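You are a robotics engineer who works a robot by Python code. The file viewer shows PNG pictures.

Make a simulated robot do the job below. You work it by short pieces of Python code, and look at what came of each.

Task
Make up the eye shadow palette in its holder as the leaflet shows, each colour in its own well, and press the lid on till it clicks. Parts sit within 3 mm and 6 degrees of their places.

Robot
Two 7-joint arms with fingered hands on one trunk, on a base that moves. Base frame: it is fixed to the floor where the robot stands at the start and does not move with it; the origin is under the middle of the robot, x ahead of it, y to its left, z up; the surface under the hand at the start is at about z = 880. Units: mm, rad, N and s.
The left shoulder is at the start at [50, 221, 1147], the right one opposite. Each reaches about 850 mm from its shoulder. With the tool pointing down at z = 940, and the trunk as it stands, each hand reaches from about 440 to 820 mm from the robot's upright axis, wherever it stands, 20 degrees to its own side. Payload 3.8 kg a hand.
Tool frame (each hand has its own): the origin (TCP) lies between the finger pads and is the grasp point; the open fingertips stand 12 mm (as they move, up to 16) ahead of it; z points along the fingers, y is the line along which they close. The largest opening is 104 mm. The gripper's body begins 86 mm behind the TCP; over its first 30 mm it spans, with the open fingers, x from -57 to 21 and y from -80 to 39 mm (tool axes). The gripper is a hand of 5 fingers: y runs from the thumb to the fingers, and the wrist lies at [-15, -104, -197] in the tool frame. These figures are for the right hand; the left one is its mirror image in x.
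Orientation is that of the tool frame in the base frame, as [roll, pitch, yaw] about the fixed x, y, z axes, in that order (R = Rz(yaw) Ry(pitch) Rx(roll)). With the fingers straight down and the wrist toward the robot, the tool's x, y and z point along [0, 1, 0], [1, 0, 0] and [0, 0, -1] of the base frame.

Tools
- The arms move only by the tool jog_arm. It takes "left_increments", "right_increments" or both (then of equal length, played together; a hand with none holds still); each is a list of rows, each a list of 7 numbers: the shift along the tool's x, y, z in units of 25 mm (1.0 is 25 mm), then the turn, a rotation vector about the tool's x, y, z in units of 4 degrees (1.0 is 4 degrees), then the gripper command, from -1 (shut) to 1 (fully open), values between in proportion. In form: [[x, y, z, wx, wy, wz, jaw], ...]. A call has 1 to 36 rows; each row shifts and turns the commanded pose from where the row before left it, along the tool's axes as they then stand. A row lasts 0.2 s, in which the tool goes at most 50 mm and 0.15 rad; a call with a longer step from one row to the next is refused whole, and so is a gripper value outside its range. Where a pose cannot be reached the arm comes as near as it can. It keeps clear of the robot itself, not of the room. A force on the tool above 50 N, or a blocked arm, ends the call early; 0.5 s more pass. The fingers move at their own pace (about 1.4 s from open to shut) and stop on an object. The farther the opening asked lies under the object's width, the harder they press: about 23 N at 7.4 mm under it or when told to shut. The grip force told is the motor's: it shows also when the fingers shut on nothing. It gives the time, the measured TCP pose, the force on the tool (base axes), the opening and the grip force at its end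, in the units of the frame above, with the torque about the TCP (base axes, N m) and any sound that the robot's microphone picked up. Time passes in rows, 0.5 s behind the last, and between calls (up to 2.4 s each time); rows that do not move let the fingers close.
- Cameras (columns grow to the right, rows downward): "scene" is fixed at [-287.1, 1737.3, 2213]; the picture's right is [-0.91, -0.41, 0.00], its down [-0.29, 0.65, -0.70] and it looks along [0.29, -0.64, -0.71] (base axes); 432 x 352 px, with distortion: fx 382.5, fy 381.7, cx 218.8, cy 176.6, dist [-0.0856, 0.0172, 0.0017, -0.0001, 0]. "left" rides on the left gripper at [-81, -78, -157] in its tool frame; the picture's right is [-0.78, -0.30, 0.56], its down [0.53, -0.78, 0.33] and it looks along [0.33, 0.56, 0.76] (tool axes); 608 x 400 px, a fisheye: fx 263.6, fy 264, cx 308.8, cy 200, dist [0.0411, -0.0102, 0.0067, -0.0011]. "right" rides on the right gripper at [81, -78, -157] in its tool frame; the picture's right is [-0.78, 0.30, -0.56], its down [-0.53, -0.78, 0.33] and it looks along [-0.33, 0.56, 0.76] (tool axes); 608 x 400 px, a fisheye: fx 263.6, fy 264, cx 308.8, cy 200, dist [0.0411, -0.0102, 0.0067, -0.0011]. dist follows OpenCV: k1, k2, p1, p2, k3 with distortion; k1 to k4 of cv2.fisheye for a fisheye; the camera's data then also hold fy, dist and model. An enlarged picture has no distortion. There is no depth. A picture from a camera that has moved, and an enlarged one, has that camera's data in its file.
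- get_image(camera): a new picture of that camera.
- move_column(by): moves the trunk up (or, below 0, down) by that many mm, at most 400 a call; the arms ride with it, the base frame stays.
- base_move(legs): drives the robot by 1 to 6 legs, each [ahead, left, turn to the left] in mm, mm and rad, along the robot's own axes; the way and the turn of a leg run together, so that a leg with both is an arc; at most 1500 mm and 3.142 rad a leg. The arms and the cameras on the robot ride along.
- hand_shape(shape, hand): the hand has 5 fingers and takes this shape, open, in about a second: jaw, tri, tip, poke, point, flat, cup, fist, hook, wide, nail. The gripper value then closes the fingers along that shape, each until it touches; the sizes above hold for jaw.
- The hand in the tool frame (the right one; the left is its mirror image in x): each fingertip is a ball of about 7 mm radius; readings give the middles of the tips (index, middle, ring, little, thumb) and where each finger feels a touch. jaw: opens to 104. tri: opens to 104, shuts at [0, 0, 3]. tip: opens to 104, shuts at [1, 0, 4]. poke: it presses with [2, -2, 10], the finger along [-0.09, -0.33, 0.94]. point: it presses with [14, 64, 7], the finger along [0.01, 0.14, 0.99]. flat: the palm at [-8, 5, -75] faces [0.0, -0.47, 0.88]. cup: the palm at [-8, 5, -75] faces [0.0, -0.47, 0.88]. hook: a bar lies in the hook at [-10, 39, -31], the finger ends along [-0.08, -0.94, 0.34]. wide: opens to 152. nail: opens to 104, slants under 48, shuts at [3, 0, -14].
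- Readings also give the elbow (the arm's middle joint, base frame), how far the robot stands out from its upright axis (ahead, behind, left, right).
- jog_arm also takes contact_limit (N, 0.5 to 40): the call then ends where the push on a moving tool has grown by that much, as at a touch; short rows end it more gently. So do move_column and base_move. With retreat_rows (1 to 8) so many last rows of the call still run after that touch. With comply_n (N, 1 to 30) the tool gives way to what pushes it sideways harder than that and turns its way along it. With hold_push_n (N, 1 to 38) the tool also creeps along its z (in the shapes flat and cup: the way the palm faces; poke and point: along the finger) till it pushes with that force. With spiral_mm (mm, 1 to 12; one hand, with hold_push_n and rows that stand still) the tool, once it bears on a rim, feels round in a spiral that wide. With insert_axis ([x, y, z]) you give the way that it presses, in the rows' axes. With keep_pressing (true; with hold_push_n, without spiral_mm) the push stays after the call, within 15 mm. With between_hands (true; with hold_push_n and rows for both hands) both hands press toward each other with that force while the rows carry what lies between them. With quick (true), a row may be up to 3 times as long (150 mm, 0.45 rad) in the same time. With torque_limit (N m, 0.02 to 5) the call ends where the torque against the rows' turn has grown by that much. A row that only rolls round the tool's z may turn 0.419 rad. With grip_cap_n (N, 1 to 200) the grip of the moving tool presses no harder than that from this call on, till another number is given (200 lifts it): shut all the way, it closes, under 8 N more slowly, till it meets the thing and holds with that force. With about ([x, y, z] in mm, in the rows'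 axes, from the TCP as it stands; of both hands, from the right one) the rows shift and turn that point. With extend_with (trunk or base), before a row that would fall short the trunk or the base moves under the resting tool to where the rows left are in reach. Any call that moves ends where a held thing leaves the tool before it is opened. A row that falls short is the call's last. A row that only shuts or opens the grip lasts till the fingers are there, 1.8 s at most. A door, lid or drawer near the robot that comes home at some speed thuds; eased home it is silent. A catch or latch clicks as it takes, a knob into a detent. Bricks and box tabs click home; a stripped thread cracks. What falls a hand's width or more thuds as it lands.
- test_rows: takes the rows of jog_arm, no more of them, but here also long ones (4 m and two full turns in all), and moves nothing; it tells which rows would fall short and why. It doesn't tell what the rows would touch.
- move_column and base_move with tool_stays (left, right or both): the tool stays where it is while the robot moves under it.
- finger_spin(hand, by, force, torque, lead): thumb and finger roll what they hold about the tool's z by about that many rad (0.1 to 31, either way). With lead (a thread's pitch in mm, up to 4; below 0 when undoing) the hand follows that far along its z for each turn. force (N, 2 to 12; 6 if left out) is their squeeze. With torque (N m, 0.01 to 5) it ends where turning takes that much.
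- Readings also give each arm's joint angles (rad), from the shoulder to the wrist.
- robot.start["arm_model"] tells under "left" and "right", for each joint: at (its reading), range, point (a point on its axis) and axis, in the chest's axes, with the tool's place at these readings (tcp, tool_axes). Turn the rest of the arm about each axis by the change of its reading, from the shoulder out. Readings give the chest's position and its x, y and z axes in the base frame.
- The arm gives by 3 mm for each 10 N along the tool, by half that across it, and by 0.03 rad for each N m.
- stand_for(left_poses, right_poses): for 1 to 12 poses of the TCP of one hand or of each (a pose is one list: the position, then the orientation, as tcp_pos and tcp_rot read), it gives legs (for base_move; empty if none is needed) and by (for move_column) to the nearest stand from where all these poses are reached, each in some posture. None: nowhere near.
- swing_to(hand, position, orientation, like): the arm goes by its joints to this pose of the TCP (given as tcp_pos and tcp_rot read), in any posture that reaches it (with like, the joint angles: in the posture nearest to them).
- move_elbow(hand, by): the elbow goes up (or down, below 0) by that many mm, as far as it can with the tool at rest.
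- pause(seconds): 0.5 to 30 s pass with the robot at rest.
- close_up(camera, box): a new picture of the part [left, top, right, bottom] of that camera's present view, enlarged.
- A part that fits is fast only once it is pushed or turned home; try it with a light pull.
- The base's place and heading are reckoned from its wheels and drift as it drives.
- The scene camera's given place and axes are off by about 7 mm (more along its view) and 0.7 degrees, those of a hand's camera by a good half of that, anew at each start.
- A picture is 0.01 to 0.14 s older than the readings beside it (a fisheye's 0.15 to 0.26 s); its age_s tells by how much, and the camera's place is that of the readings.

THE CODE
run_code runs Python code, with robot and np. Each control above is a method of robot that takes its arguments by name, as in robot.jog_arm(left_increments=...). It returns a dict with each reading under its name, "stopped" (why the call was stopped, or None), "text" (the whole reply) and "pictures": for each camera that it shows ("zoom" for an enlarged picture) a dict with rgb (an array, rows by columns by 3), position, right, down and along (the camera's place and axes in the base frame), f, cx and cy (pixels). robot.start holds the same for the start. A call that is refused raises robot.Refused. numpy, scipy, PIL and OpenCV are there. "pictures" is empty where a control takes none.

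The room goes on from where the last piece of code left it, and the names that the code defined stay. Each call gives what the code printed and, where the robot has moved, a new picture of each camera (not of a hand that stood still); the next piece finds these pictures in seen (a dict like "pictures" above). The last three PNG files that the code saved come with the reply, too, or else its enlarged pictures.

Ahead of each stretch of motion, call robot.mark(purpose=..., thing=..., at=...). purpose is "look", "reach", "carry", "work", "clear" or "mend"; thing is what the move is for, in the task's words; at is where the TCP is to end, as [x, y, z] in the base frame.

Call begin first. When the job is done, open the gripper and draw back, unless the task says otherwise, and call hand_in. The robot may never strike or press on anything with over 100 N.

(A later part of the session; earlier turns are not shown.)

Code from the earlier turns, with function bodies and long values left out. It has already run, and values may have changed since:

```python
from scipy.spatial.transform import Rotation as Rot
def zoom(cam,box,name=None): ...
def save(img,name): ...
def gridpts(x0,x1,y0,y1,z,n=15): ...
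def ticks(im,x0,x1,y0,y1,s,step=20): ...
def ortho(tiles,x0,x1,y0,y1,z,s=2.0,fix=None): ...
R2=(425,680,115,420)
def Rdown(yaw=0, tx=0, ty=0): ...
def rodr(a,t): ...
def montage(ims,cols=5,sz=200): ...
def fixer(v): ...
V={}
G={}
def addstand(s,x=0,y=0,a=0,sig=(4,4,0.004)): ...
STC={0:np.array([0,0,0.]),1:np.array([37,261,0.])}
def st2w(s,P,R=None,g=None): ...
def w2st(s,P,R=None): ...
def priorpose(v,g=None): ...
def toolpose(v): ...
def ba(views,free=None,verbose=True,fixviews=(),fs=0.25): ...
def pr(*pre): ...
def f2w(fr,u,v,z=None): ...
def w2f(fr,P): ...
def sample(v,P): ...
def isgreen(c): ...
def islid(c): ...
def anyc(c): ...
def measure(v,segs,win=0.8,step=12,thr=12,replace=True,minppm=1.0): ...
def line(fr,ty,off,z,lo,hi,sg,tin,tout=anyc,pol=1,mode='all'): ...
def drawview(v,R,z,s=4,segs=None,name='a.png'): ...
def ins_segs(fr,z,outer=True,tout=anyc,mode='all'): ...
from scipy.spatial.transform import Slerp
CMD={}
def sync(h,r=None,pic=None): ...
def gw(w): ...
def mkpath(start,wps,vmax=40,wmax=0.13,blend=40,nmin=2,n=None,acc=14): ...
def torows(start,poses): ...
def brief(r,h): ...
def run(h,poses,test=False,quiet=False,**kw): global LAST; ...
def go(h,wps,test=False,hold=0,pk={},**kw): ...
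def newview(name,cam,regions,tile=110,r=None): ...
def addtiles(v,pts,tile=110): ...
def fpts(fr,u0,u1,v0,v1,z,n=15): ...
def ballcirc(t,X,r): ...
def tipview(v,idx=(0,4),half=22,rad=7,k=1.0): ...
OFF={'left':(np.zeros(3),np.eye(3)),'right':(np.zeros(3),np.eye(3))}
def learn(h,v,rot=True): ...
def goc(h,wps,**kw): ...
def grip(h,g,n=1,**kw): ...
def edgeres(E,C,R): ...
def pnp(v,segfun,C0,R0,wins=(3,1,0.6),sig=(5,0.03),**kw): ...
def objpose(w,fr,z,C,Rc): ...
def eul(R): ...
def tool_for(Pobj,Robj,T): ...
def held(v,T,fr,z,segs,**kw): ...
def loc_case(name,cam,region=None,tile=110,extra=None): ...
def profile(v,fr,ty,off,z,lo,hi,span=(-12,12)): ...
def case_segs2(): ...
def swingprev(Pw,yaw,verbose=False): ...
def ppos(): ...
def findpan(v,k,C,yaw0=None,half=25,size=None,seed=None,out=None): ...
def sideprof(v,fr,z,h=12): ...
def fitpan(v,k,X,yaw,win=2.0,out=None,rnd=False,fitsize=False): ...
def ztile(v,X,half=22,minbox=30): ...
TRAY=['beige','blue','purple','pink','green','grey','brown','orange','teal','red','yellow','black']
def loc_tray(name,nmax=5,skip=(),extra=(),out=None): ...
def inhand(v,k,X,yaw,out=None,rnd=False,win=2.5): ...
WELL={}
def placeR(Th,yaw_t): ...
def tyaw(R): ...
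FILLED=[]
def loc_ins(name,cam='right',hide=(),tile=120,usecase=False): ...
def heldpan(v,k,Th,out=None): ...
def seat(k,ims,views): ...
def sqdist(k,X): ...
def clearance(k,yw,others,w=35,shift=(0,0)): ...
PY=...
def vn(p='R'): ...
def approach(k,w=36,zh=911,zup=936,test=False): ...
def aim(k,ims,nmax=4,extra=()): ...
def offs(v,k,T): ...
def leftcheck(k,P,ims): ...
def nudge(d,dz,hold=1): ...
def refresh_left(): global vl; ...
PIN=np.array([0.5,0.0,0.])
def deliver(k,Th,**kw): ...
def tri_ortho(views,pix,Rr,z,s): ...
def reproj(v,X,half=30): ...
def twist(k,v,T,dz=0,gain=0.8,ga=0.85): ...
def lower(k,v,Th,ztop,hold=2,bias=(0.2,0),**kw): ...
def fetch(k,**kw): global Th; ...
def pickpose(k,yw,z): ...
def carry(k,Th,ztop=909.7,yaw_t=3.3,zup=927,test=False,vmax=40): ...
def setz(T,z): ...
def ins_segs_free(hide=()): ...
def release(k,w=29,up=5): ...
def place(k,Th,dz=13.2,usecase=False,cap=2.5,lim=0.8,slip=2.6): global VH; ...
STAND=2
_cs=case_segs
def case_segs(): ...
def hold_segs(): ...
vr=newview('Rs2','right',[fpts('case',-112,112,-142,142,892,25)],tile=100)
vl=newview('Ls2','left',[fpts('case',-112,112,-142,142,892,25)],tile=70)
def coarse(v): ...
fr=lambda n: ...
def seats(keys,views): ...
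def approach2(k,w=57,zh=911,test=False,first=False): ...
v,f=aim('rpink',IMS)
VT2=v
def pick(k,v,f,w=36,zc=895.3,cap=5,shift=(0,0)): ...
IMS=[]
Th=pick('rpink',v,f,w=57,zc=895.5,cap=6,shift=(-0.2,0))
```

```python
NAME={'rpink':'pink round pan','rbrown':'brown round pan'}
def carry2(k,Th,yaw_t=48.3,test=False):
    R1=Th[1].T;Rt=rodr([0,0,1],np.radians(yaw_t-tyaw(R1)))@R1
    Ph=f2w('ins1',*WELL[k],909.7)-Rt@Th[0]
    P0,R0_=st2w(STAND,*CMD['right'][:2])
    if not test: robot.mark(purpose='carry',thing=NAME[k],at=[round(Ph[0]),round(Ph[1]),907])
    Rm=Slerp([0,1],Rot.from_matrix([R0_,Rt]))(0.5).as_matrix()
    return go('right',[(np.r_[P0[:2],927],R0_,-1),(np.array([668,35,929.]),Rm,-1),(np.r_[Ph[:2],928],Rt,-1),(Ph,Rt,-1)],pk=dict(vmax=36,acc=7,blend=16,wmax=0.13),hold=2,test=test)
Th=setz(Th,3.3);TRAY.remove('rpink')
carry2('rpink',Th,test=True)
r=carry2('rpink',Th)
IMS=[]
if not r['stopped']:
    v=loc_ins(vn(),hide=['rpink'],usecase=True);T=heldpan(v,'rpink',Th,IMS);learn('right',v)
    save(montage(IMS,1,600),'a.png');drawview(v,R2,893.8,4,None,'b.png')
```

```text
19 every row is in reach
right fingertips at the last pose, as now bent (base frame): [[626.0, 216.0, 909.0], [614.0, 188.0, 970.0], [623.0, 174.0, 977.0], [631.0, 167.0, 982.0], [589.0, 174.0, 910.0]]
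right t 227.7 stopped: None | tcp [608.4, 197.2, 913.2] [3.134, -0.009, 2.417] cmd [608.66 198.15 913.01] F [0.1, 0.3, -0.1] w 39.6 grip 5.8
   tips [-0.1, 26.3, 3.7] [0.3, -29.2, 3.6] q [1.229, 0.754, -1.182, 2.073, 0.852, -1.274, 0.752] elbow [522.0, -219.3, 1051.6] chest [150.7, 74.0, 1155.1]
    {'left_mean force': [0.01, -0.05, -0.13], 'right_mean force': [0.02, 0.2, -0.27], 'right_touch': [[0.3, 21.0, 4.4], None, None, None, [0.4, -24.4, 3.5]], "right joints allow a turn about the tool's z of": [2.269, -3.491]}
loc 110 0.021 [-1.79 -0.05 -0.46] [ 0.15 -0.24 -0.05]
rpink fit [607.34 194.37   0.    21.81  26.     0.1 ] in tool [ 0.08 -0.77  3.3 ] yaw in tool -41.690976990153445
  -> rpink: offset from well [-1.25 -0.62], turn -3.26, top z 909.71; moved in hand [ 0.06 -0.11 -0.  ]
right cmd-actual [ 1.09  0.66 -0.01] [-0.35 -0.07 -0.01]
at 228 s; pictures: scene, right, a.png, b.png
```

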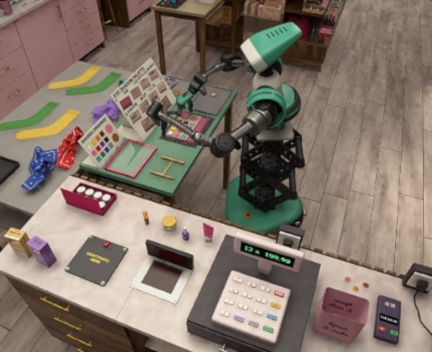

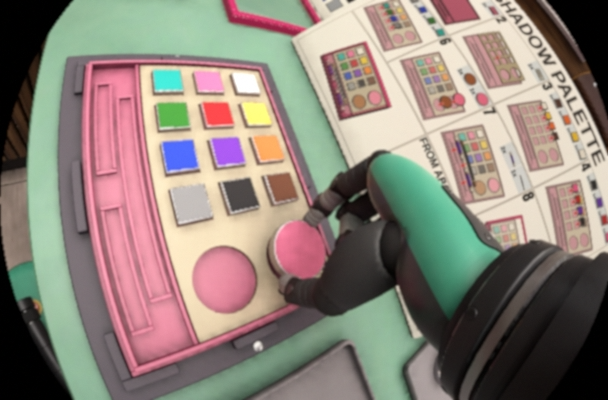

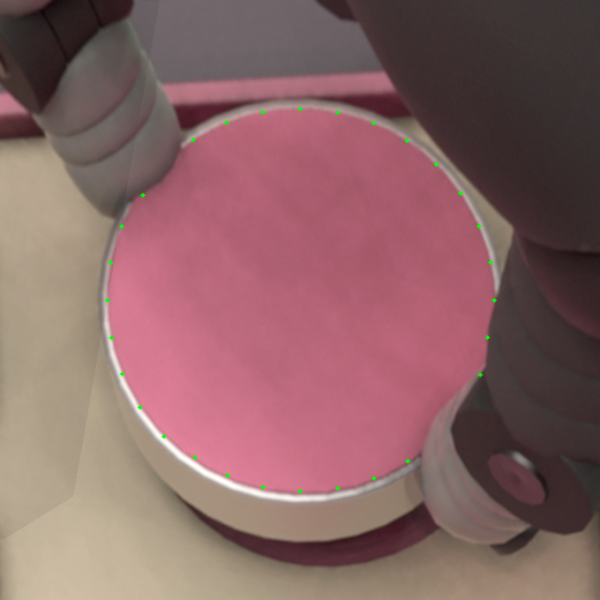

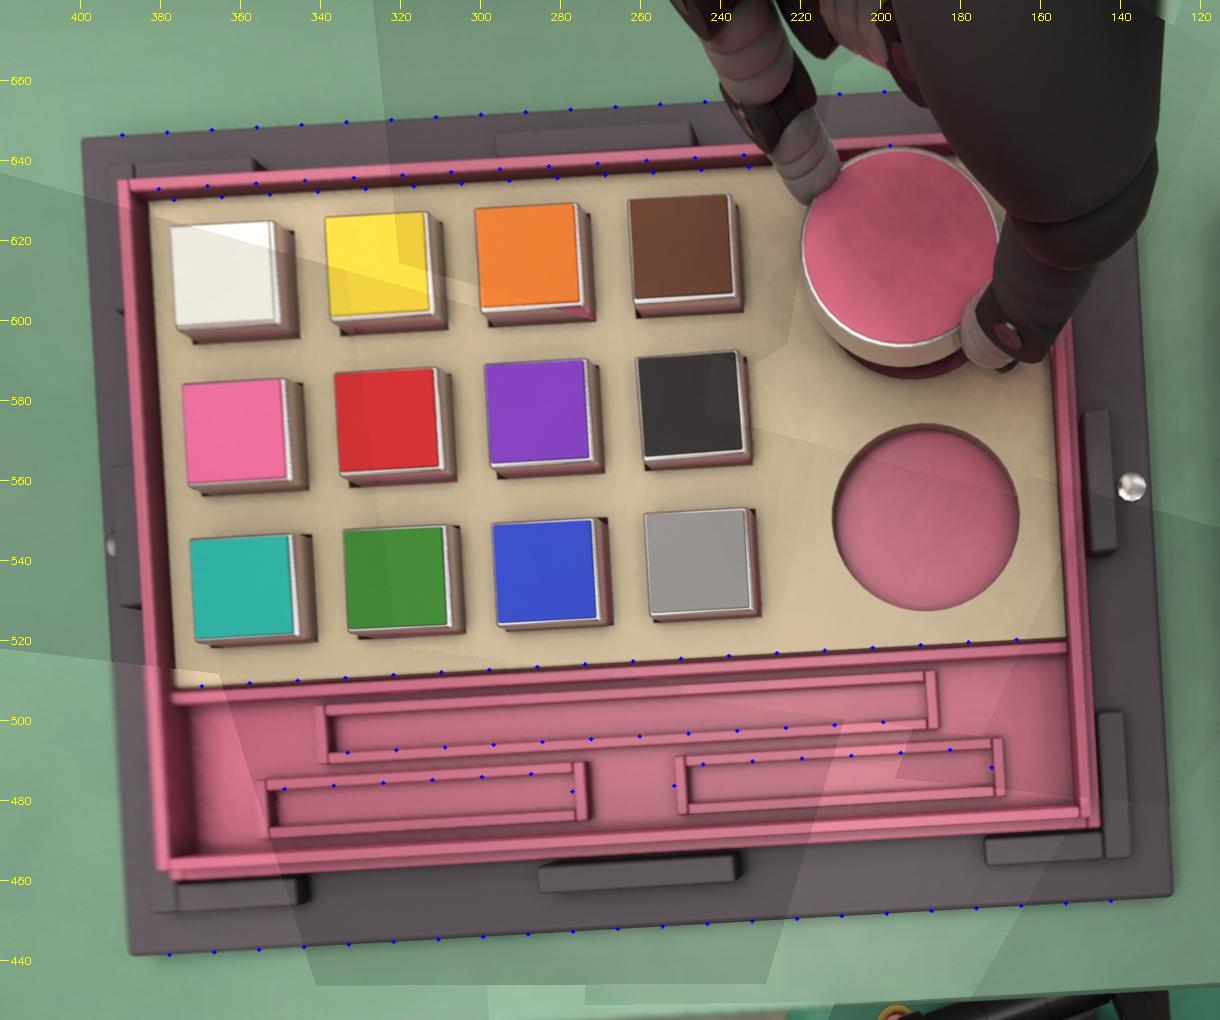

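```python
vr=v;vr['C'],vr['Rc']=priorpose(vr);vr['C']=vr['C']+[-1.5,3.5,0];nr=[n for n in V if V[n] is vr][0]
vl=newview('Ls2','left',[fpts('case',-112,112,-142,142,892,25)],tile=70);vl['C']=vl['C']+[-1,3,0]
for vv in (vr,vl):
    w=pnp(vv,hold_segs()+[s for s in ins_segs_free(['rpink']) if s[1]==2],vv['C'],vv['Rc'],wins=(5,2.5,1.2),sig=(4,0.002))
    print(w.get('n'),w.get('med'),w['C']-priorpose(vv)[0]);vv['C'],vv['Rc']=w['C'],w['Rc']
    measure(vv,case_segs2()+ins_segs_free(['rpink']),win=1.0,thr=8)
ba([nr,'Ls2'],free=fr,verbose=False)
for vv in (vr,vl): measure(vv,case_segs2()+ins_segs_free(['rpink']),win=0.7,thr=8)
ba([nr,'Ls2'],free=fr);pr('st2','case_','ins1_')
IMS=[];T=heldpan(vr,'rpink',Th,IMS);learn('right',vr);d,a,P=offs(vr,'rpink',T);leftcheck('rpink',P,IMS)
drawview(vr,R2,893.8,4,None,'b.png');
```

```text
75 0.016040821642889114 [-1.66  2.94 -0.19]
44 0.01846515818172812 [-2.51  4.56  0.85]
R73 prior [ 0.89 -1.02  0.12  1.8  -2.42 -0.77] pts 0  edges 186 0.047 sdC [0.1  0.11 0.07]
Ls2 prior [-0.91  1.05  0.2   0.86  0.79  0.42] pts 0  edges 233 0.056 sdC [0.2  0.14 0.17]
case_x=554.34(0.04)  case_y=270.44(0.05)  case_a=3.33d(0.03)  ins1_x=575.30(0.04)  ins1_y=271.25(0.06)  ins1_a=3.31d(0.03)  st2_x=-1.68(0.39)  st2_y=2.07(0.42)  st2_a=-0.12d(0.03)
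rpink fit [607.36 197.4    0.    21.79  26.     0.1 ] in tool [ 0.1  -0.79  3.3 ] yaw in tool -41.66813421235216
  -> rpink: offset from well [-1.26  2.42], turn -3.31, top z 909.91; moved in hand [ 0.08 -0.13 -0.  ]
right cmd-actual [-0.7   1.32 -0.21] [-0.26 -0.23 -0.03]
  left cam: (array([-0.31, -0.15]), array([ 0.  , 21.8 , 20.  ,  0.13]))
at 228 s; pictures: b.png
```

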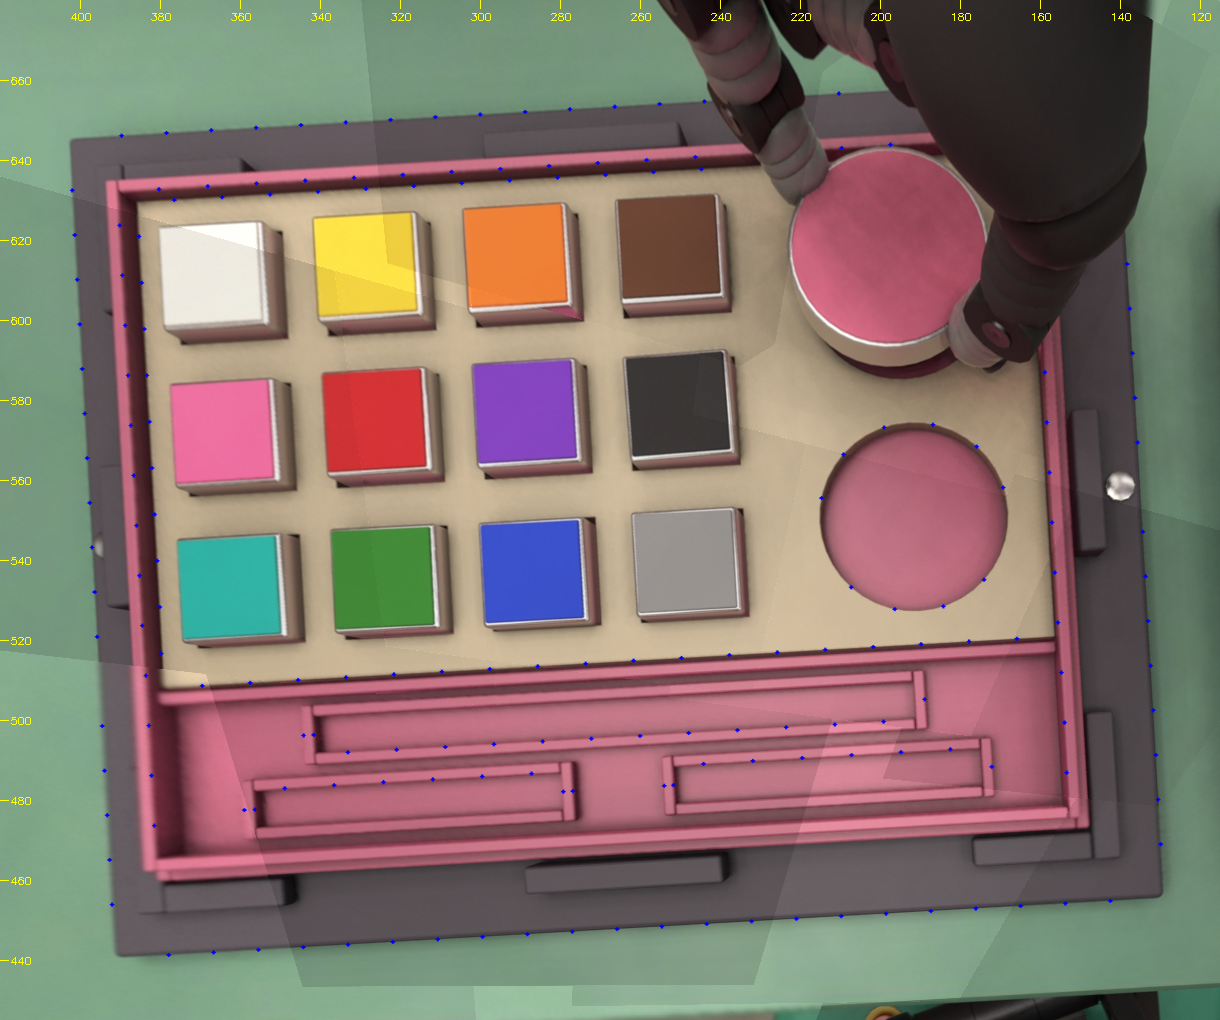

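```python
def loc_ins(name,cam='right',hide=(),tile=120,usecase=False):
    v=newview(name,cam,[fpts('case',-110,110,-140,140,892,25)],tile=tile)
    S=ins_segs_free(hide)+case_segs2()
    w=pnp(v,[s for s in S if s[0]=='hold' or s[1]==2],v['C'],v['Rc'],wins=(3.5,1.5),sig=(1.5,0.001))
    w=pnp(v,S,w['C'],w['Rc'],wins=(1,0.6),sig=(1.5,0.0012),thr=8)
    nv=sum(e[1]==1 for e in w['edges'])
    print('loc',w.get('n'),'across',nv,np.round(w.get('med',9),3),w['C']-v['C'],np.degrees(Rot.from_matrix(w['Rc']@v['Rc'].T).as_rotvec()))
    v['C'],v['Rc'],v['edges']=w['C'],w['Rc'],w['edges']
    return v
MEANOFF=OFF['right'][0][:2]+[-0.2,0.4]
IMS=[]
r=lower('rpink',vr,T,G['zi1']+13.3-3.3,bias=(0,0),grip_cap_n=3)
VH=loc_ins(vn(),hide=['rpink']);Th=heldpan(VH,'rpink',T,IMS);d,a,P=offs(VH,'rpink',Th);leftcheck('rpink',P,IMS);learn('right',VH)
save(montage(IMS,2,600),'a.png')
```

```text
right cmd-actual [-0.7   1.32 -0.21] [-0.26 -0.23 -0.03]
right t 229.1 stopped: None | tcp [610.5, 195.6, 907.1] [3.134, -0.009, 2.417] cmd [609.95 196.08 907.24] F [0.4, 0.3, 0.1] w 41.3 grip 3.2
   tips [-0.1, 26.3, 3.7] [0.3, -29.2, 3.6] q [1.216, 0.761, -1.185, 2.073, 0.843, -1.262, 0.75] elbow [521.6, -220.0, 1050.4] chest [150.7, 74.0, 1155.1]
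    {'left_mean force': [0.16, 0.11, -0.27], 'right_mean force': [-0.09, -0.15, -0.3], 'right_touch': [[-0.8, 20.7, 4.5], None, None, None, [-0.1, -23.5, 3.6]], "right joints allow a turn about the tool's z of": [2.269, -3.491]}
loc 183 across 68 0.03 [-0.52 -0.28  0.28] [ 0.08 -0.12 -0.04]
rpink fit [607.99 195.1    0.    21.89  27.     0.08] in tool [-0.13 -1.21  3.29] yaw in tool -41.680829585352
  -> rpink: offset from well [-0.76  0.09], turn -3.31, top z 903.86; moved in hand [-0.23 -0.42 -0.01]
  left cam: (array([-0.08, -0.47]), array([ 0.  , 21.96, 20.  ,  0.1 ]))
right cmd-actual [-0.15  1.09  0.07] [-0.29 -0.19 -0.02]
at 229 s; pictures: scene, right, a.png
```

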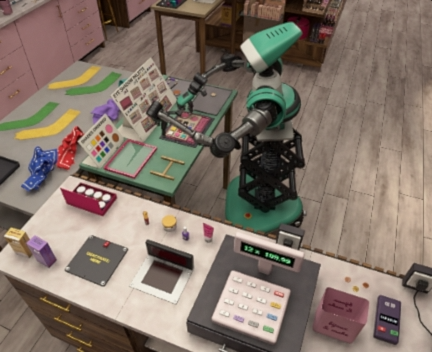

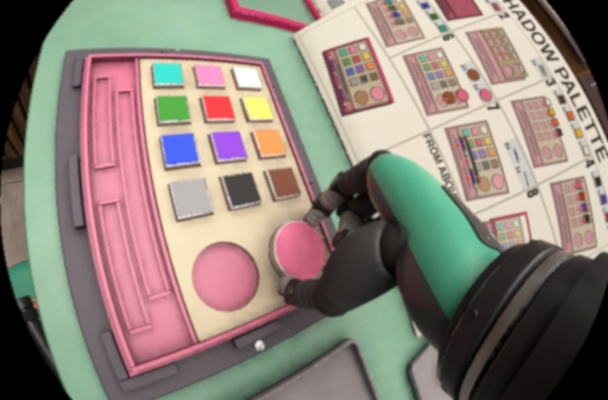

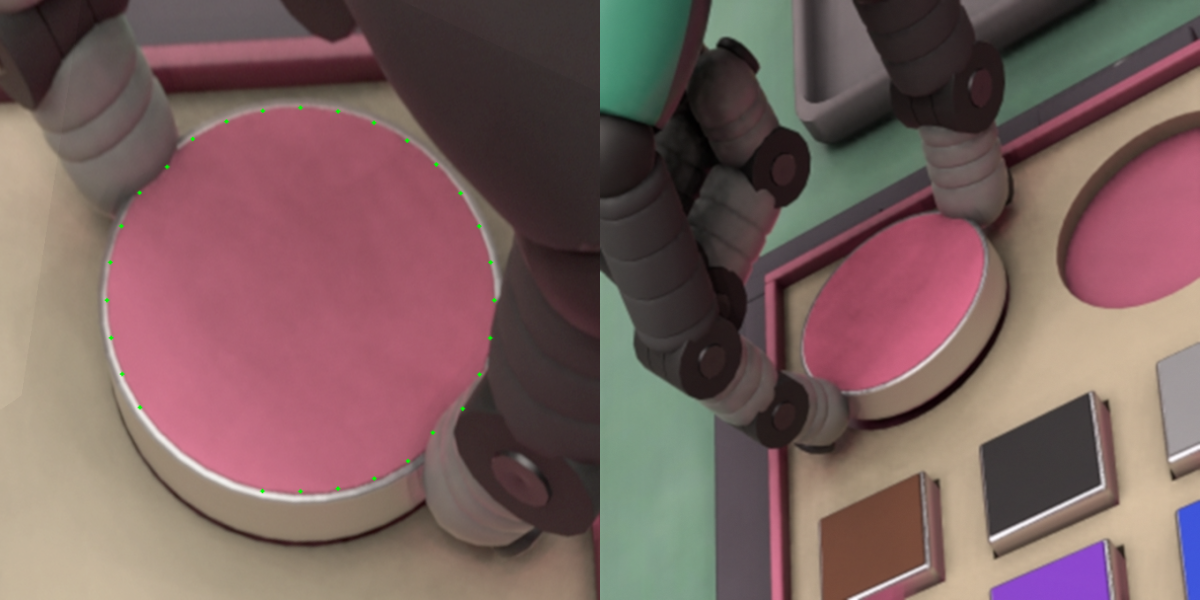

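```python
def release_r(k):
    P0,R0_=CMD['right'][:2]
    robot.mark(purpose='clear',thing=NAME[k],at=[round(P0[0]),round(P0[1]),936])
    r=run('right',[[P0,R0_,gw(51)],[P0,R0_,gw(51)],[P0+[0,0,2],R0_,gw(51)],[P0+[0,0,5],R0_,gw(51)]])
    seat(k,IMS,[vl]);IMS.append(vl['tiles'][-1]['rgb'])
IMS=[];VH,Th,e=twist('rpink',VH,Th,dz=-0.5,gain=0.95);d,a,P=offs(VH,'rpink',Th)
if np.linalg.norm(d)<0.75: release_r('rpink')
save(montage(IMS,3,400),'a.png')
```

```text
right t 229.8 stopped: None | tcp [610.9, 195.8, 906.9] [3.134, -0.009, 2.417] cmd [610.68 196.04 906.74] F [0.2, 0.0, 0.0] w 41.3 grip 2.9
   tips [-0.1, 26.3, 3.7] [0.3, -29.2, 3.6] q [1.216, 0.759, -1.185, 2.072, 0.843, -1.262, 0.75] elbow [524.1, -220.4, 1050.1] chest [150.7, 74.0, 1155.1]
    {'left_mean force': [0.04, 0.11, -0.17], 'right_mean force': [-0.28, 0.15, -0.61], 'right_touch': [[0.5, 20.9, 4.0], None, None, None, [-0.6, -24.1, 3.0]], "right joints allow a turn about the tool's z of": [2.269, -3.491]}
loc 185 across 70 0.032 [-0.4  -0.41  0.42] [ 0.1  -0.13 -0.02]
rpink fit [608.57 195.23   0.    21.85  26.     0.06] in tool [-0.14 -1.15  3.29] yaw in tool -41.66354526529494
  -> rpink: offset from well [-0.18  0.18], turn -3.31, top z 903.76; moved in hand [-0.01  0.06  0.  ]
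right t 231.9 stopped: None | tcp [611.7, 196.0, 912.0] [3.129, -0.009, 2.416] cmd [610.68 196.04 911.74] F [-0.2, 0.1, 0.7] w 50.0 grip 0.1
   tips [-0.5, 31.7, 3.4] [-0.7, -33.3, 2.5] q [1.223, 0.759, -1.18, 2.072, 0.853, -1.269, 0.747] elbow [521.0, -221.9, 1049.9] chest [150.7, 74.0, 1155.1]
    {"right joints allow a turn about the tool's z of": [2.269, -3.491]}
 seat rpink left [-0.61  1.59] turn -3.3 size 21.79 n 28
at 232 s; pictures: scene, right, a.png
```

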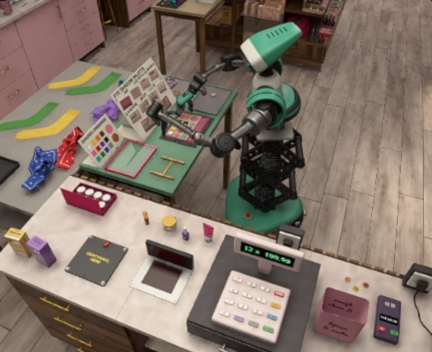

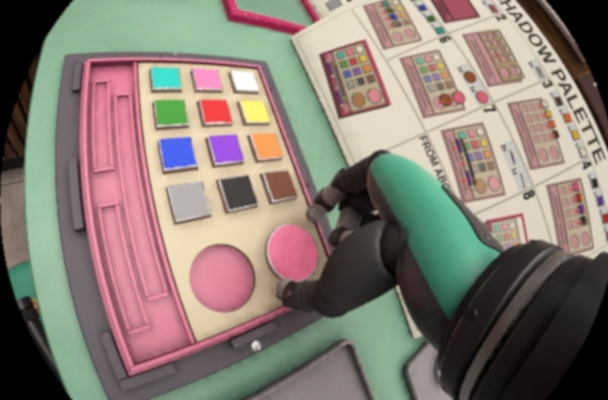

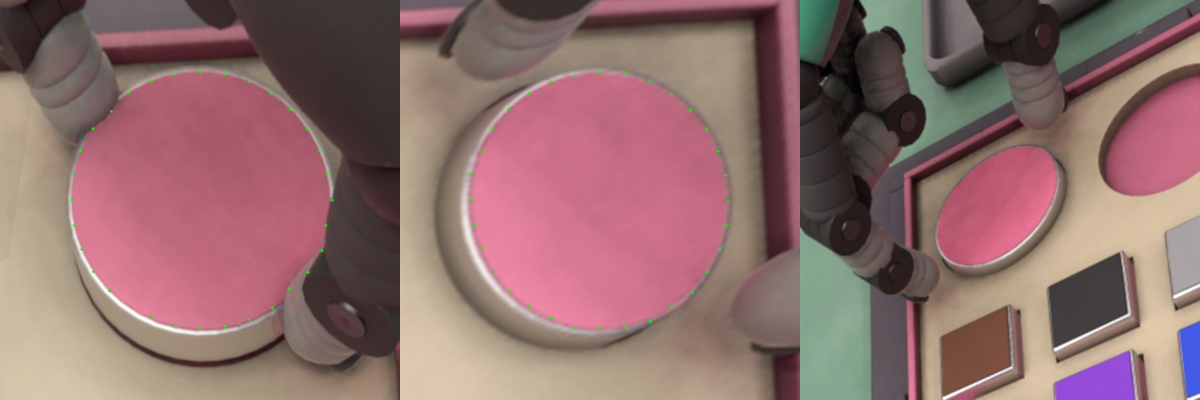

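```python
FILLED.append('rpink')
approach2('rbrown',test=True)
r=approach2('rbrown')
IMS=[];v,f=aim('rbrown',IMS);VT3=v
addtiles(v,gridpts(800,925,-170,50,890,25),tile=100)
if f is not None: Th=pick('rbrown',v,f,w=57,zc=895.5,cap=6,shift=(-0.2,0))
save(montage(IMS,2,500),'a.png')
```

```text
15 every row is in reach
right fingertips at the last pose, as now bent (base frame): [[810.0, -6.0, 907.0], [777.0, -22.0, 958.0], [777.0, -39.0, 966.0], [778.0, -50.0, 973.0], [747.0, -19.0, 907.0]]
right t 234.9 stopped: None | tcp [778.9, -10.9, 910.9] [3.132, -0.006, 1.786] cmd [778.21 -10.58 911.  ] F [0.4, -0.6, 0.6] w 57.1 grip 0.1
   tips [0.7, 35.5, 4.1] [0.5, -35.7, 2.5] q [1.185, 1.127, -1.063, 1.85, 0.887, -1.197, 0.867] elbow [480.9, -311.7, 1087.1] chest [150.3, 72.5, 1153.3]
    {'left_mean force': [-0.06, 0.17, -0.26], 'right_mean force': [0.0, -0.19, -0.14], "right joints allow a turn about the tool's z of": [2.793, -2.443]}
loc: no pans
rbrown seen [775.98  -8.42   0.    21.82  32.     0.  ] vs map [-0.26  0.98]
right cmd-actual [-0.58  0.34  0.71] [-0.33 -0.12 -0.21]
right t 236.2 stopped: None | tcp [778.4, -10.7, 895.2] [3.132, -0.006, 1.786] cmd [777.33  -9.06 895.79] F [0.5, -0.2, 1.3] w 57.1 grip 0.1
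   tips [0.7, 35.5, 4.1] [0.5, -35.7, 2.5] q [1.157, 1.124, -1.073, 1.845, 0.86, -1.169, 0.881] elbow [476.2, -312.9, 1081.8] chest [150.0, 72.5, 1153.3]
    {'right_touch': [None, None, None, None, [4.5, -40.7, 12.1]], "right joints allow a turn about the tool's z of": [2.793, -2.443]}
right t 238.4 stopped: None | tcp [778.6, -10.6, 895.4] [3.132, -0.006, 1.786] cmd [777.33  -9.06 895.79] F [-0.2, -0.6, 0.6] w 39.4 grip 5.6
   tips [-0.9, 26.8, 3.5] [-0.1, -29.7, 3.4] q [1.159, 1.124, -1.073, 1.845, 0.86, -1.169, 0.881] elbow [476.2, -312.9, 1081.8] chest [150.0, 72.4, 1153.3]
    {'left_mean force': [-0.22, -0.07, -0.11], 'right_mean force': [-0.24, -0.03, 0.98], 'right_touch': [[-0.1, 20.9, 3.7], None, None, None, [0.5, -25.4, 4.7]], "right joints allow a turn about the tool's z of": [2.793, -2.443]}
loc: no pans
rbrown fit [774.32  -9.5    0.    21.83  27.     0.05] in tool [ 0.82 -1.64  2.94] yaw in tool 12.206412046693458
at 238 s; pictures: scene, right, a.png
```

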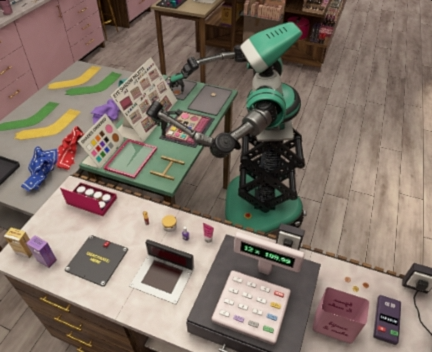

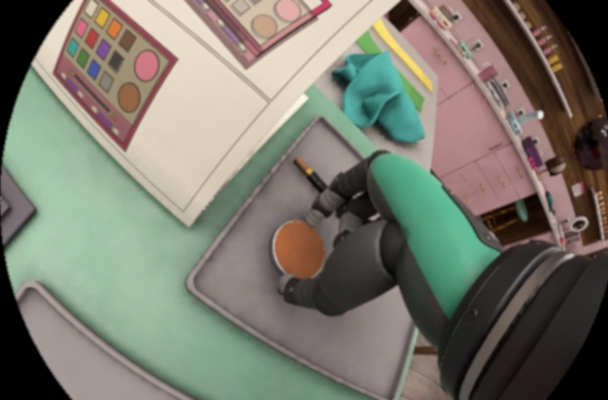

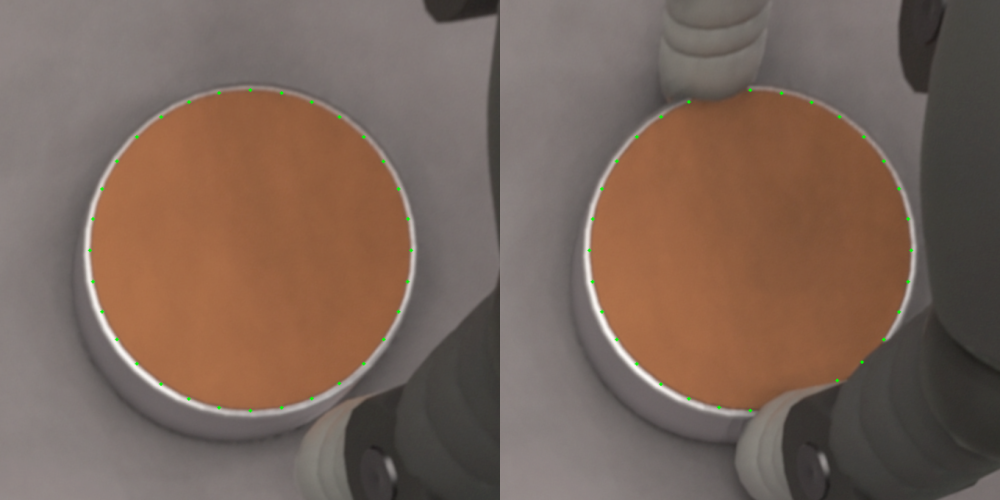

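```python
Th=setz(Th,3.2);TRAY.remove('rbrown')
carry2('rbrown',Th,test=True)
r=carry2('rbrown',Th)
IMS=[]
if not r['stopped']:
    v=loc_ins(vn(),hide=['rbrown']);T=heldpan(v,'rbrown',Th,IMS);learn('right',v)
    d,a,P=offs(v,'rbrown',T);leftcheck('rbrown',P,IMS)
    if np.linalg.norm(T[0]-Th[0])<2 and np.linalg.norm(d)<5:
        MEANOFF=0.5*OFF['right'][0][:2]+0.5*np.array([-0.15,1.09])
        r=lower('rbrown',v,T,G['zi1']+13.0-3.2,bias=(0.25,0.2),grip_cap_n=3)
        VH=loc_ins(vn(),hide=['rbrown']);Th=heldpan(VH,'rbrown',T,IMS);d,a,P=offs(VH,'rbrown',Th);leftcheck('rbrown',P,IMS);learn('right',VH)
        if np.linalg.norm(d)<0.65: release_r('rbrown')
    save(montage(IMS,3,400),'a.png')
```

```text
17 every row is in reach
right fingertips at the last pose, as now bent (base frame): [[571.0, 209.0, 909.0], [559.0, 180.0, 970.0], [569.0, 167.0, 977.0], [577.0, 160.0, 983.0], [534.0, 167.0, 910.0]]
right t 242.2 stopped: None | tcp [555.4, 188.8, 912.4] [3.132, -0.007, 2.415] cmd [553.8  191.16 912.91] F [0.1, -0.3, -0.2] w 39.1 grip 5.7
   tips [-0.9, 26.8, 3.5] [-0.1, -29.7, 3.4] q [1.208, 0.773, -1.21, 2.251, 0.789, -1.36, 0.894] elbow [519.5, -221.0, 1045.0] chest [150.3, 72.5, 1153.1]
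    {'left_mean force': [-0.02, 0.14, -0.06], 'right_mean force': [-0.11, -0.1, -0.17], 'right_touch': [[-0.5, 20.5, 4.4], None, None, None, [0.0, -24.3, 3.3]], "right joints allow a turn about the tool's z of": [2.094, -3.84]}
loc 255 across 63 0.05 [-0.68 -0.12  1.24] [-0.05  0.1  -0.03]
rbrown fit [551.11 190.4    0.    21.8   27.     0.05] in tool [ 0.87 -1.47  3.2 ] yaw in tool -41.78976669050405
  -> rbrown: offset from well [ 0.18 -1.32], turn -3.31, top z 909.78; moved in hand [0.18 0.04 0.  ]
right cmd-actual [-0.37  1.46 -0.08] [ 0.01 -0.14  0.09]
  left cam: (array([0.11, 0.89]), array([ 0. , 22. , 28. ,  0.1]))
right cmd-actual [-0.37  1.46 -0.08] [ 0.01 -0.14  0.09]
right t 243.4 stopped: None | tcp [554.4, 192.4, 906.8] [3.132, -0.009, 2.415] cmd [553.84 192.56 907.02] F [0.3, 0.2, -0.5] w 39.6 grip 3.0
   tips [-0.9, 26.8, 3.5] [1.3, -30.1, 3.1] q [1.199, 0.77, -1.218, 2.244, 0.773, -1.351, 0.894] elbow [516.6, -219.5, 1044.3] chest [150.3, 72.5, 1153.1]
    {'left_mean force': [-0.1, 0.17, -0.27], 'right_mean force': [0.21, 0.04, -0.18], 'right_touch': [[-0.3, 21.1, 4.4], None, None, None, [-0.2, -24.9, 2.7]], "right joints allow a turn about the tool's z of": [1.92, -3.84]}
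loc 256 across 63 0.056 [-0.23 -1.   -0.08] [-0.11  0.05 -0.04]
rbrown fit [551.82 191.52   0.    21.86  28.     0.05] in tool [ 0.43 -1.7   3.2 ] yaw in tool -41.79348806842728
  -> rbrown: offset from well [ 0.95 -0.24], turn -3.31, top z 903.58; moved in hand [-0.44 -0.23 -0.01]
  left cam: (array([-0.01,  0.67]), array([ 0.  , 22.02, 26.  ,  0.17]))
right cmd-actual [-0.86  1.26  0.24] [-0.   -0.17  0.09]
at 243 s; pictures: scene, right, a.png
```

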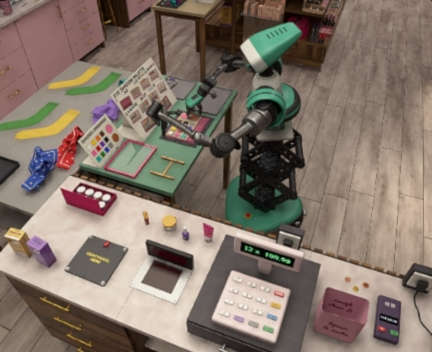

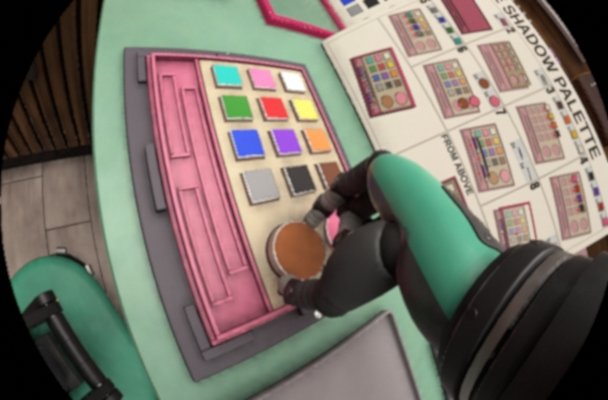

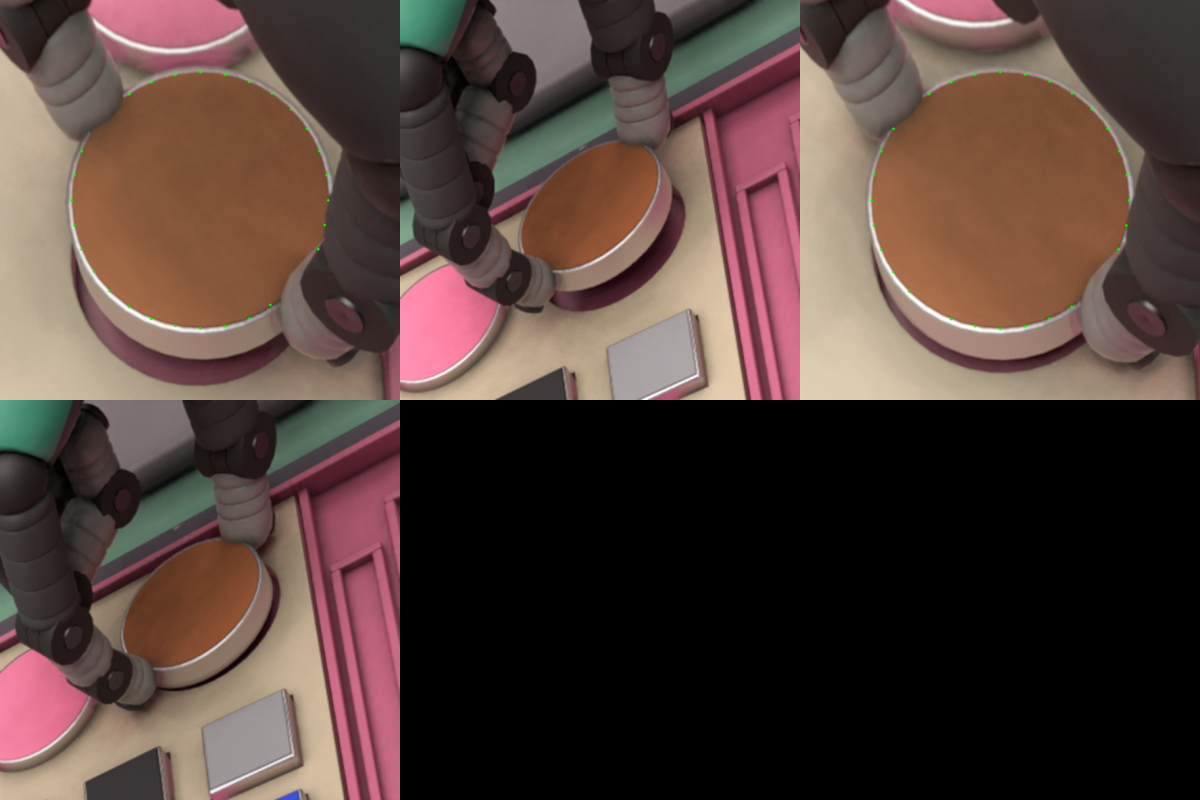

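```python
IMS=[];VH,Th,e=twist('rbrown',VH,Th,dz=-0.3,gain=0.85);d,a,P=offs(VH,'rbrown',Th)
if np.linalg.norm(d)<0.75: release_r('rbrown')
save(montage(IMS,3,400),'a.png')
```

```text
right t 244.1 stopped: None | tcp [554.3, 190.6, 905.9] [3.132, -0.007, 2.415] cmd [553.02 192.71 906.72] F [0.2, -0.1, 0.4] w 41.3 grip 2.7
   tips [-0.9, 26.8, 3.5] [0.5, -30.1, 2.5] q [1.197, 0.77, -1.218, 2.248, 0.771, -1.353, 0.895] elbow [516.6, -219.5, 1044.3] chest [150.2, 72.5, 1153.2]
    {'left_mean force': [0.3, -0.39, 0.29], 'right_mean force': [0.32, 0.17, 0.05], 'right_touch': [[-0.2, 21.3, 3.1], None, None, None, [0.9, -25.3, 4.4]], "right joints allow a turn about the tool's z of": [1.92, -3.84]}
loc 257 across 63 0.058 [-0.99  0.04  0.61] [-0.03  0.09 -0.02]
rbrown fit [550.92 191.83   0.    21.89  27.     0.04] in tool [ 0.74 -1.41  3.2 ] yaw in tool -41.780575949881154
  -> rbrown: offset from well [0.07 0.13], turn -3.31, top z 903.37; moved in hand [0.31 0.29 0.  ]
right t 246.2 stopped: None | tcp [553.1, 190.6, 911.4] [3.132, -0.007, 2.415] cmd [553.02 192.71 911.72] F [0.5, 0.1, 0.9] w 51.0 grip 0.1
   tips [0.1, 31.5, 4.3] [0.2, -34.1, 3.4] q [1.204, 0.768, -1.211, 2.251, 0.782, -1.363, 0.895] elbow [519.6, -222.8, 1044.8] chest [150.2, 72.5, 1153.1]
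    {"right joints allow a turn about the tool's z of": [2.094, -3.84]}
 seat rbrown left [0.55 1.2 ] turn -3.3 size 21.93 n 32
at 246 s; pictures: scene, right, a.png
```

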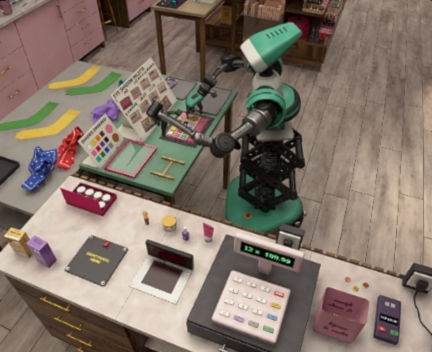

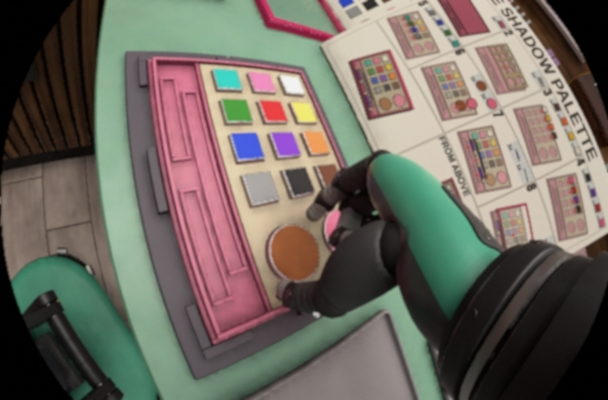

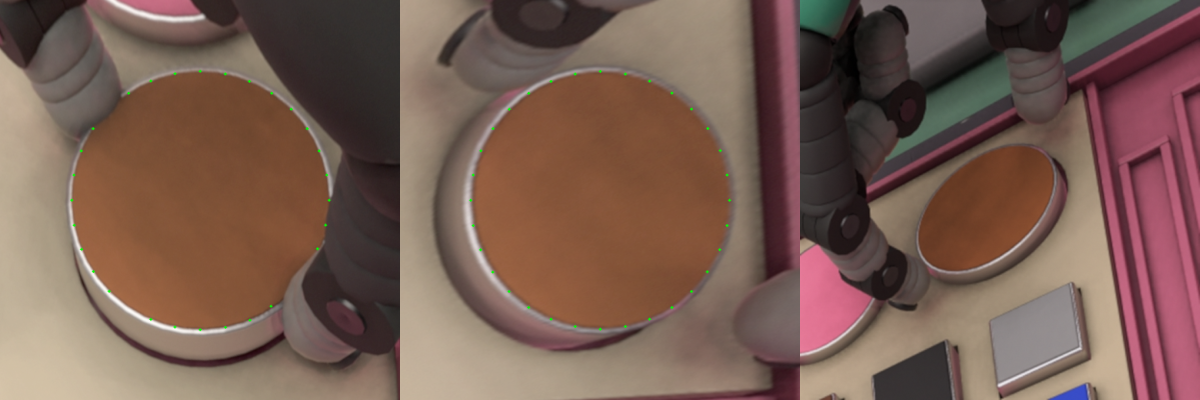

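```python
FILLED.append('rbrown')
print(type(VT2),type(VT3))
for k,v in V.items():
    if v['cam']=='right' and len(v['tiles'])>3:
        # coverage of tray 2
        cov=[]
        for X in [(832,-38),(874,-66),(868,-135)]:
            P=np.stack(np.broadcast_arrays(X[0]+np.linspace(-4,4,3)[:,None],X[1]+np.linspace(-4,4,3)[None,:],888.),-1)
            im,ppm=sample(v,P);cov.append(round(ppm,1))
        if max(cov)>0: print(k,v['stand'],np.round(v['C']),cov, v is VT2, v is VT3)
print(VT2 if isinstance(VT2,str) else '', VT3 if isinstance(VT3,str) else '')
```

```text
<class 'dict'> <class 'dict'>
R0 0 [ 479.   -6. 1272.] [np.float64(4.7), np.float64(4.4), np.float64(4.0)] False False
R71 2 [ 662.  -78. 1068.] [np.float64(5.9), np.float64(5.3), np.float64(5.4)] True False
R76 2 [ 682.   50. 1068.] [np.float64(4.4), np.float64(4.9), np.float64(4.5)] False True
at 246 s; pictures: none, as the robot has not moved
```

```python
Rg=(790,930,-180,60)
ims=[]
for k in ['R0','R71','R76']:
    v=V[k];im=ortho(v['tiles'],*Rg,887.3,4,fixer(v));im=np.clip((im/255.)**0.8*255,0,255).astype(np.uint8)
    save(ticks(im,*Rg,4,20),k+'.png')
```

```text
at 246 s; pictures: R0.png, R71.png, R76.png
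```

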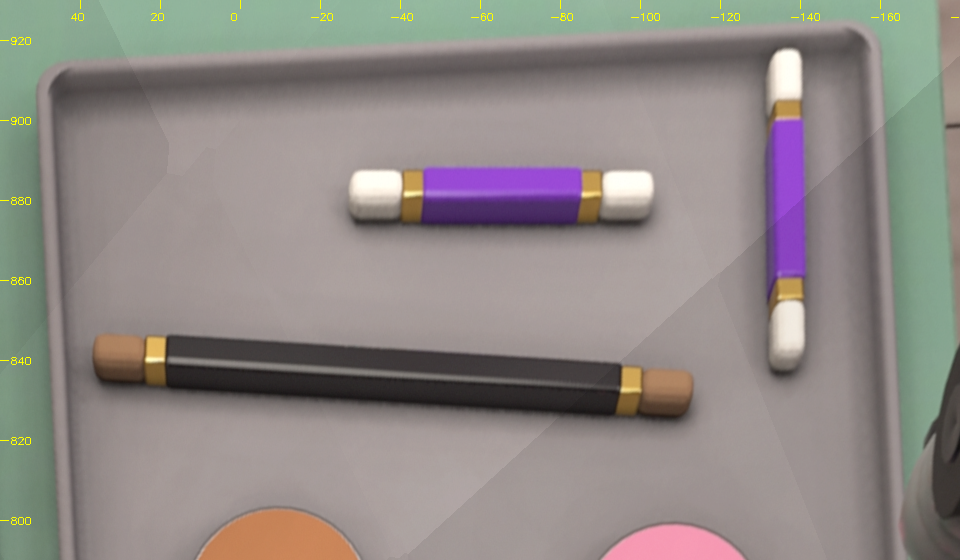

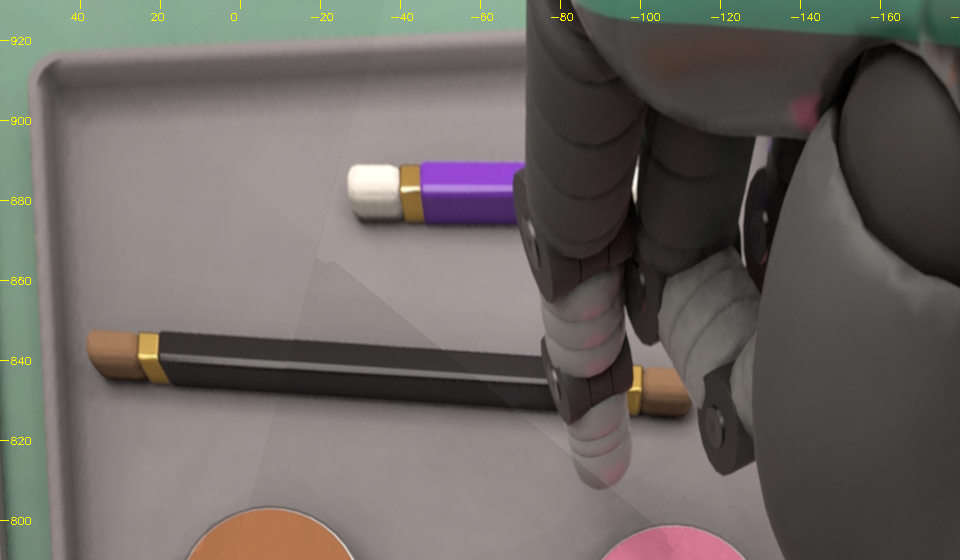

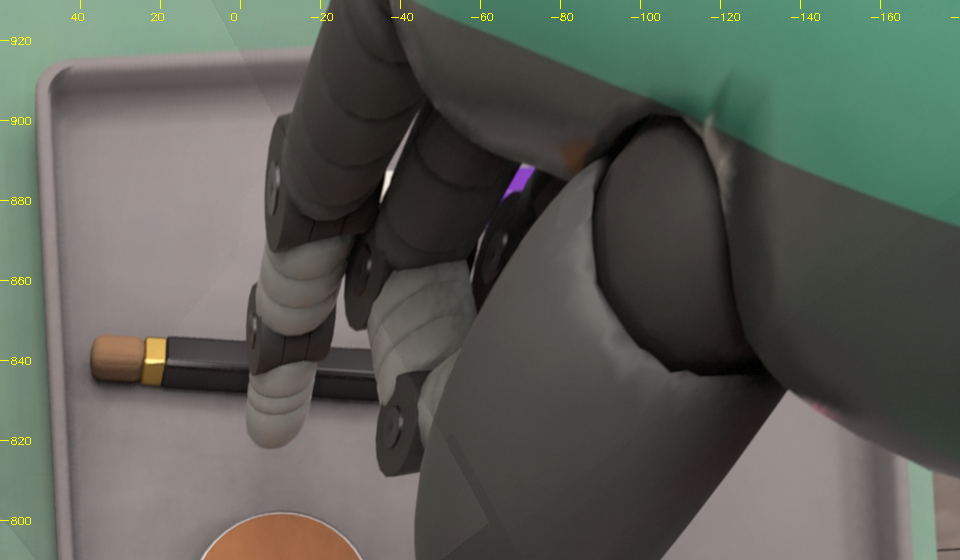

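```python
print(CMD['right'], OFF['right'])
robot.mark(purpose='clear',thing='brown round pan',at=[560,180,950])
P0,R0_=st2w(STAND,CMD['right'][0],CMD['right'][1])
r=go('right',[(P0+[0,0,22],R0_,CMD['right'][2]),((562,176,950),Rdown(44),CMD['right'][2])])
if not r['stopped']:
    robot.mark(purpose='reach',thing='applicator',at=[882,-65,915])
    r=robot.hand_shape(shape='nail',hand='right');LAST=r;CMD['right'][2]=1.0;brief(r,'right')
    go('right',[((670,30,950),Rdown(25),0.2),((830,-60,940),Rdown(3),gw(24)),((881.6,-65.3,915),Rdown(0),gw(19))],test=True)
```

```text
[array([553.02, 192.71, 911.72]), array([[-0.75,  0.66,  0.  ],
       [ 0.66,  0.75,  0.01],
       [ 0.01,  0.01, -1.  ]]), -0.019230769230769273] (array([-0.86,  1.26,  0.24]), array([[ 1., -0., -0.],
       [ 0.,  1.,  0.],
       [ 0., -0.,  1.]]))
right t 247.5 stopped: None | tcp [564.9, 173.9, 950.3] [-3.137, 0.001, 2.34] cmd [563.46 174.85 950.  ] F [-0.2, 0.8, -0.2] w 51.0 grip 0.0
   tips [0.1, 31.5, 4.3] [0.2, -34.1, 3.4] q [1.264, 0.792, -1.133, 2.274, 0.878, -1.464, 0.923] elbow [522.5, -227.1, 1065.3] chest [150.3, 72.7, 1153.1]
    {"right joints allow a turn about the tool's z of": [2.618, -3.84]}
right t 248.4 stopped: None | tcp [563.8, 173.4, 951.0] [-3.139, 0.001, 2.34] cmd [563.46 174.85 950.  ] F [-0.1, -0.3, -0.7] w 94.1 grip 0.0
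   tips [0.5, 55.2, 3.3] [0.0, -58.7, 2.2] q [1.262, 0.792, -1.133, 2.276, 0.876, -1.464, 0.925] elbow [522.9, -225.0, 1063.9] chest [150.2, 72.5, 1153.1]
14 every row is in reach
right fingertips at the last pose, as now bent (base frame): [[939.0, -67.0, 912.0], [880.0, -76.0, 963.0], [877.0, -92.0, 970.0], [876.0, -105.0, 977.0], [824.0, -68.0, 913.0]]
at 248 s; pictures: scene, right
```

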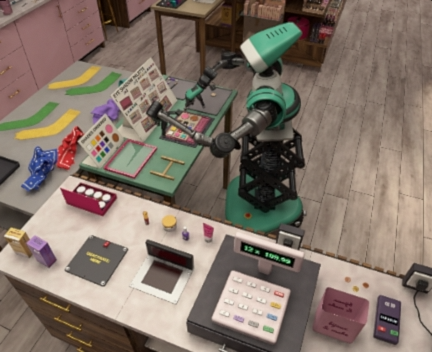

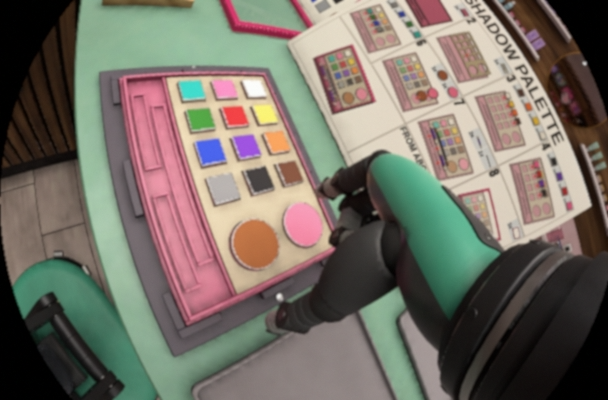

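```python
a=zoom('right',[410,105,490,190]);b=zoom('right',[305,35,385,120]);c=zoom('right',[100,60,340,340])
save(a['rgb'],'a.png');save(b['rgb'],'b.png');save(c['rgb'],'c.png')
```

```text
at 251 s; pictures: a.png, b.png, c.png
```

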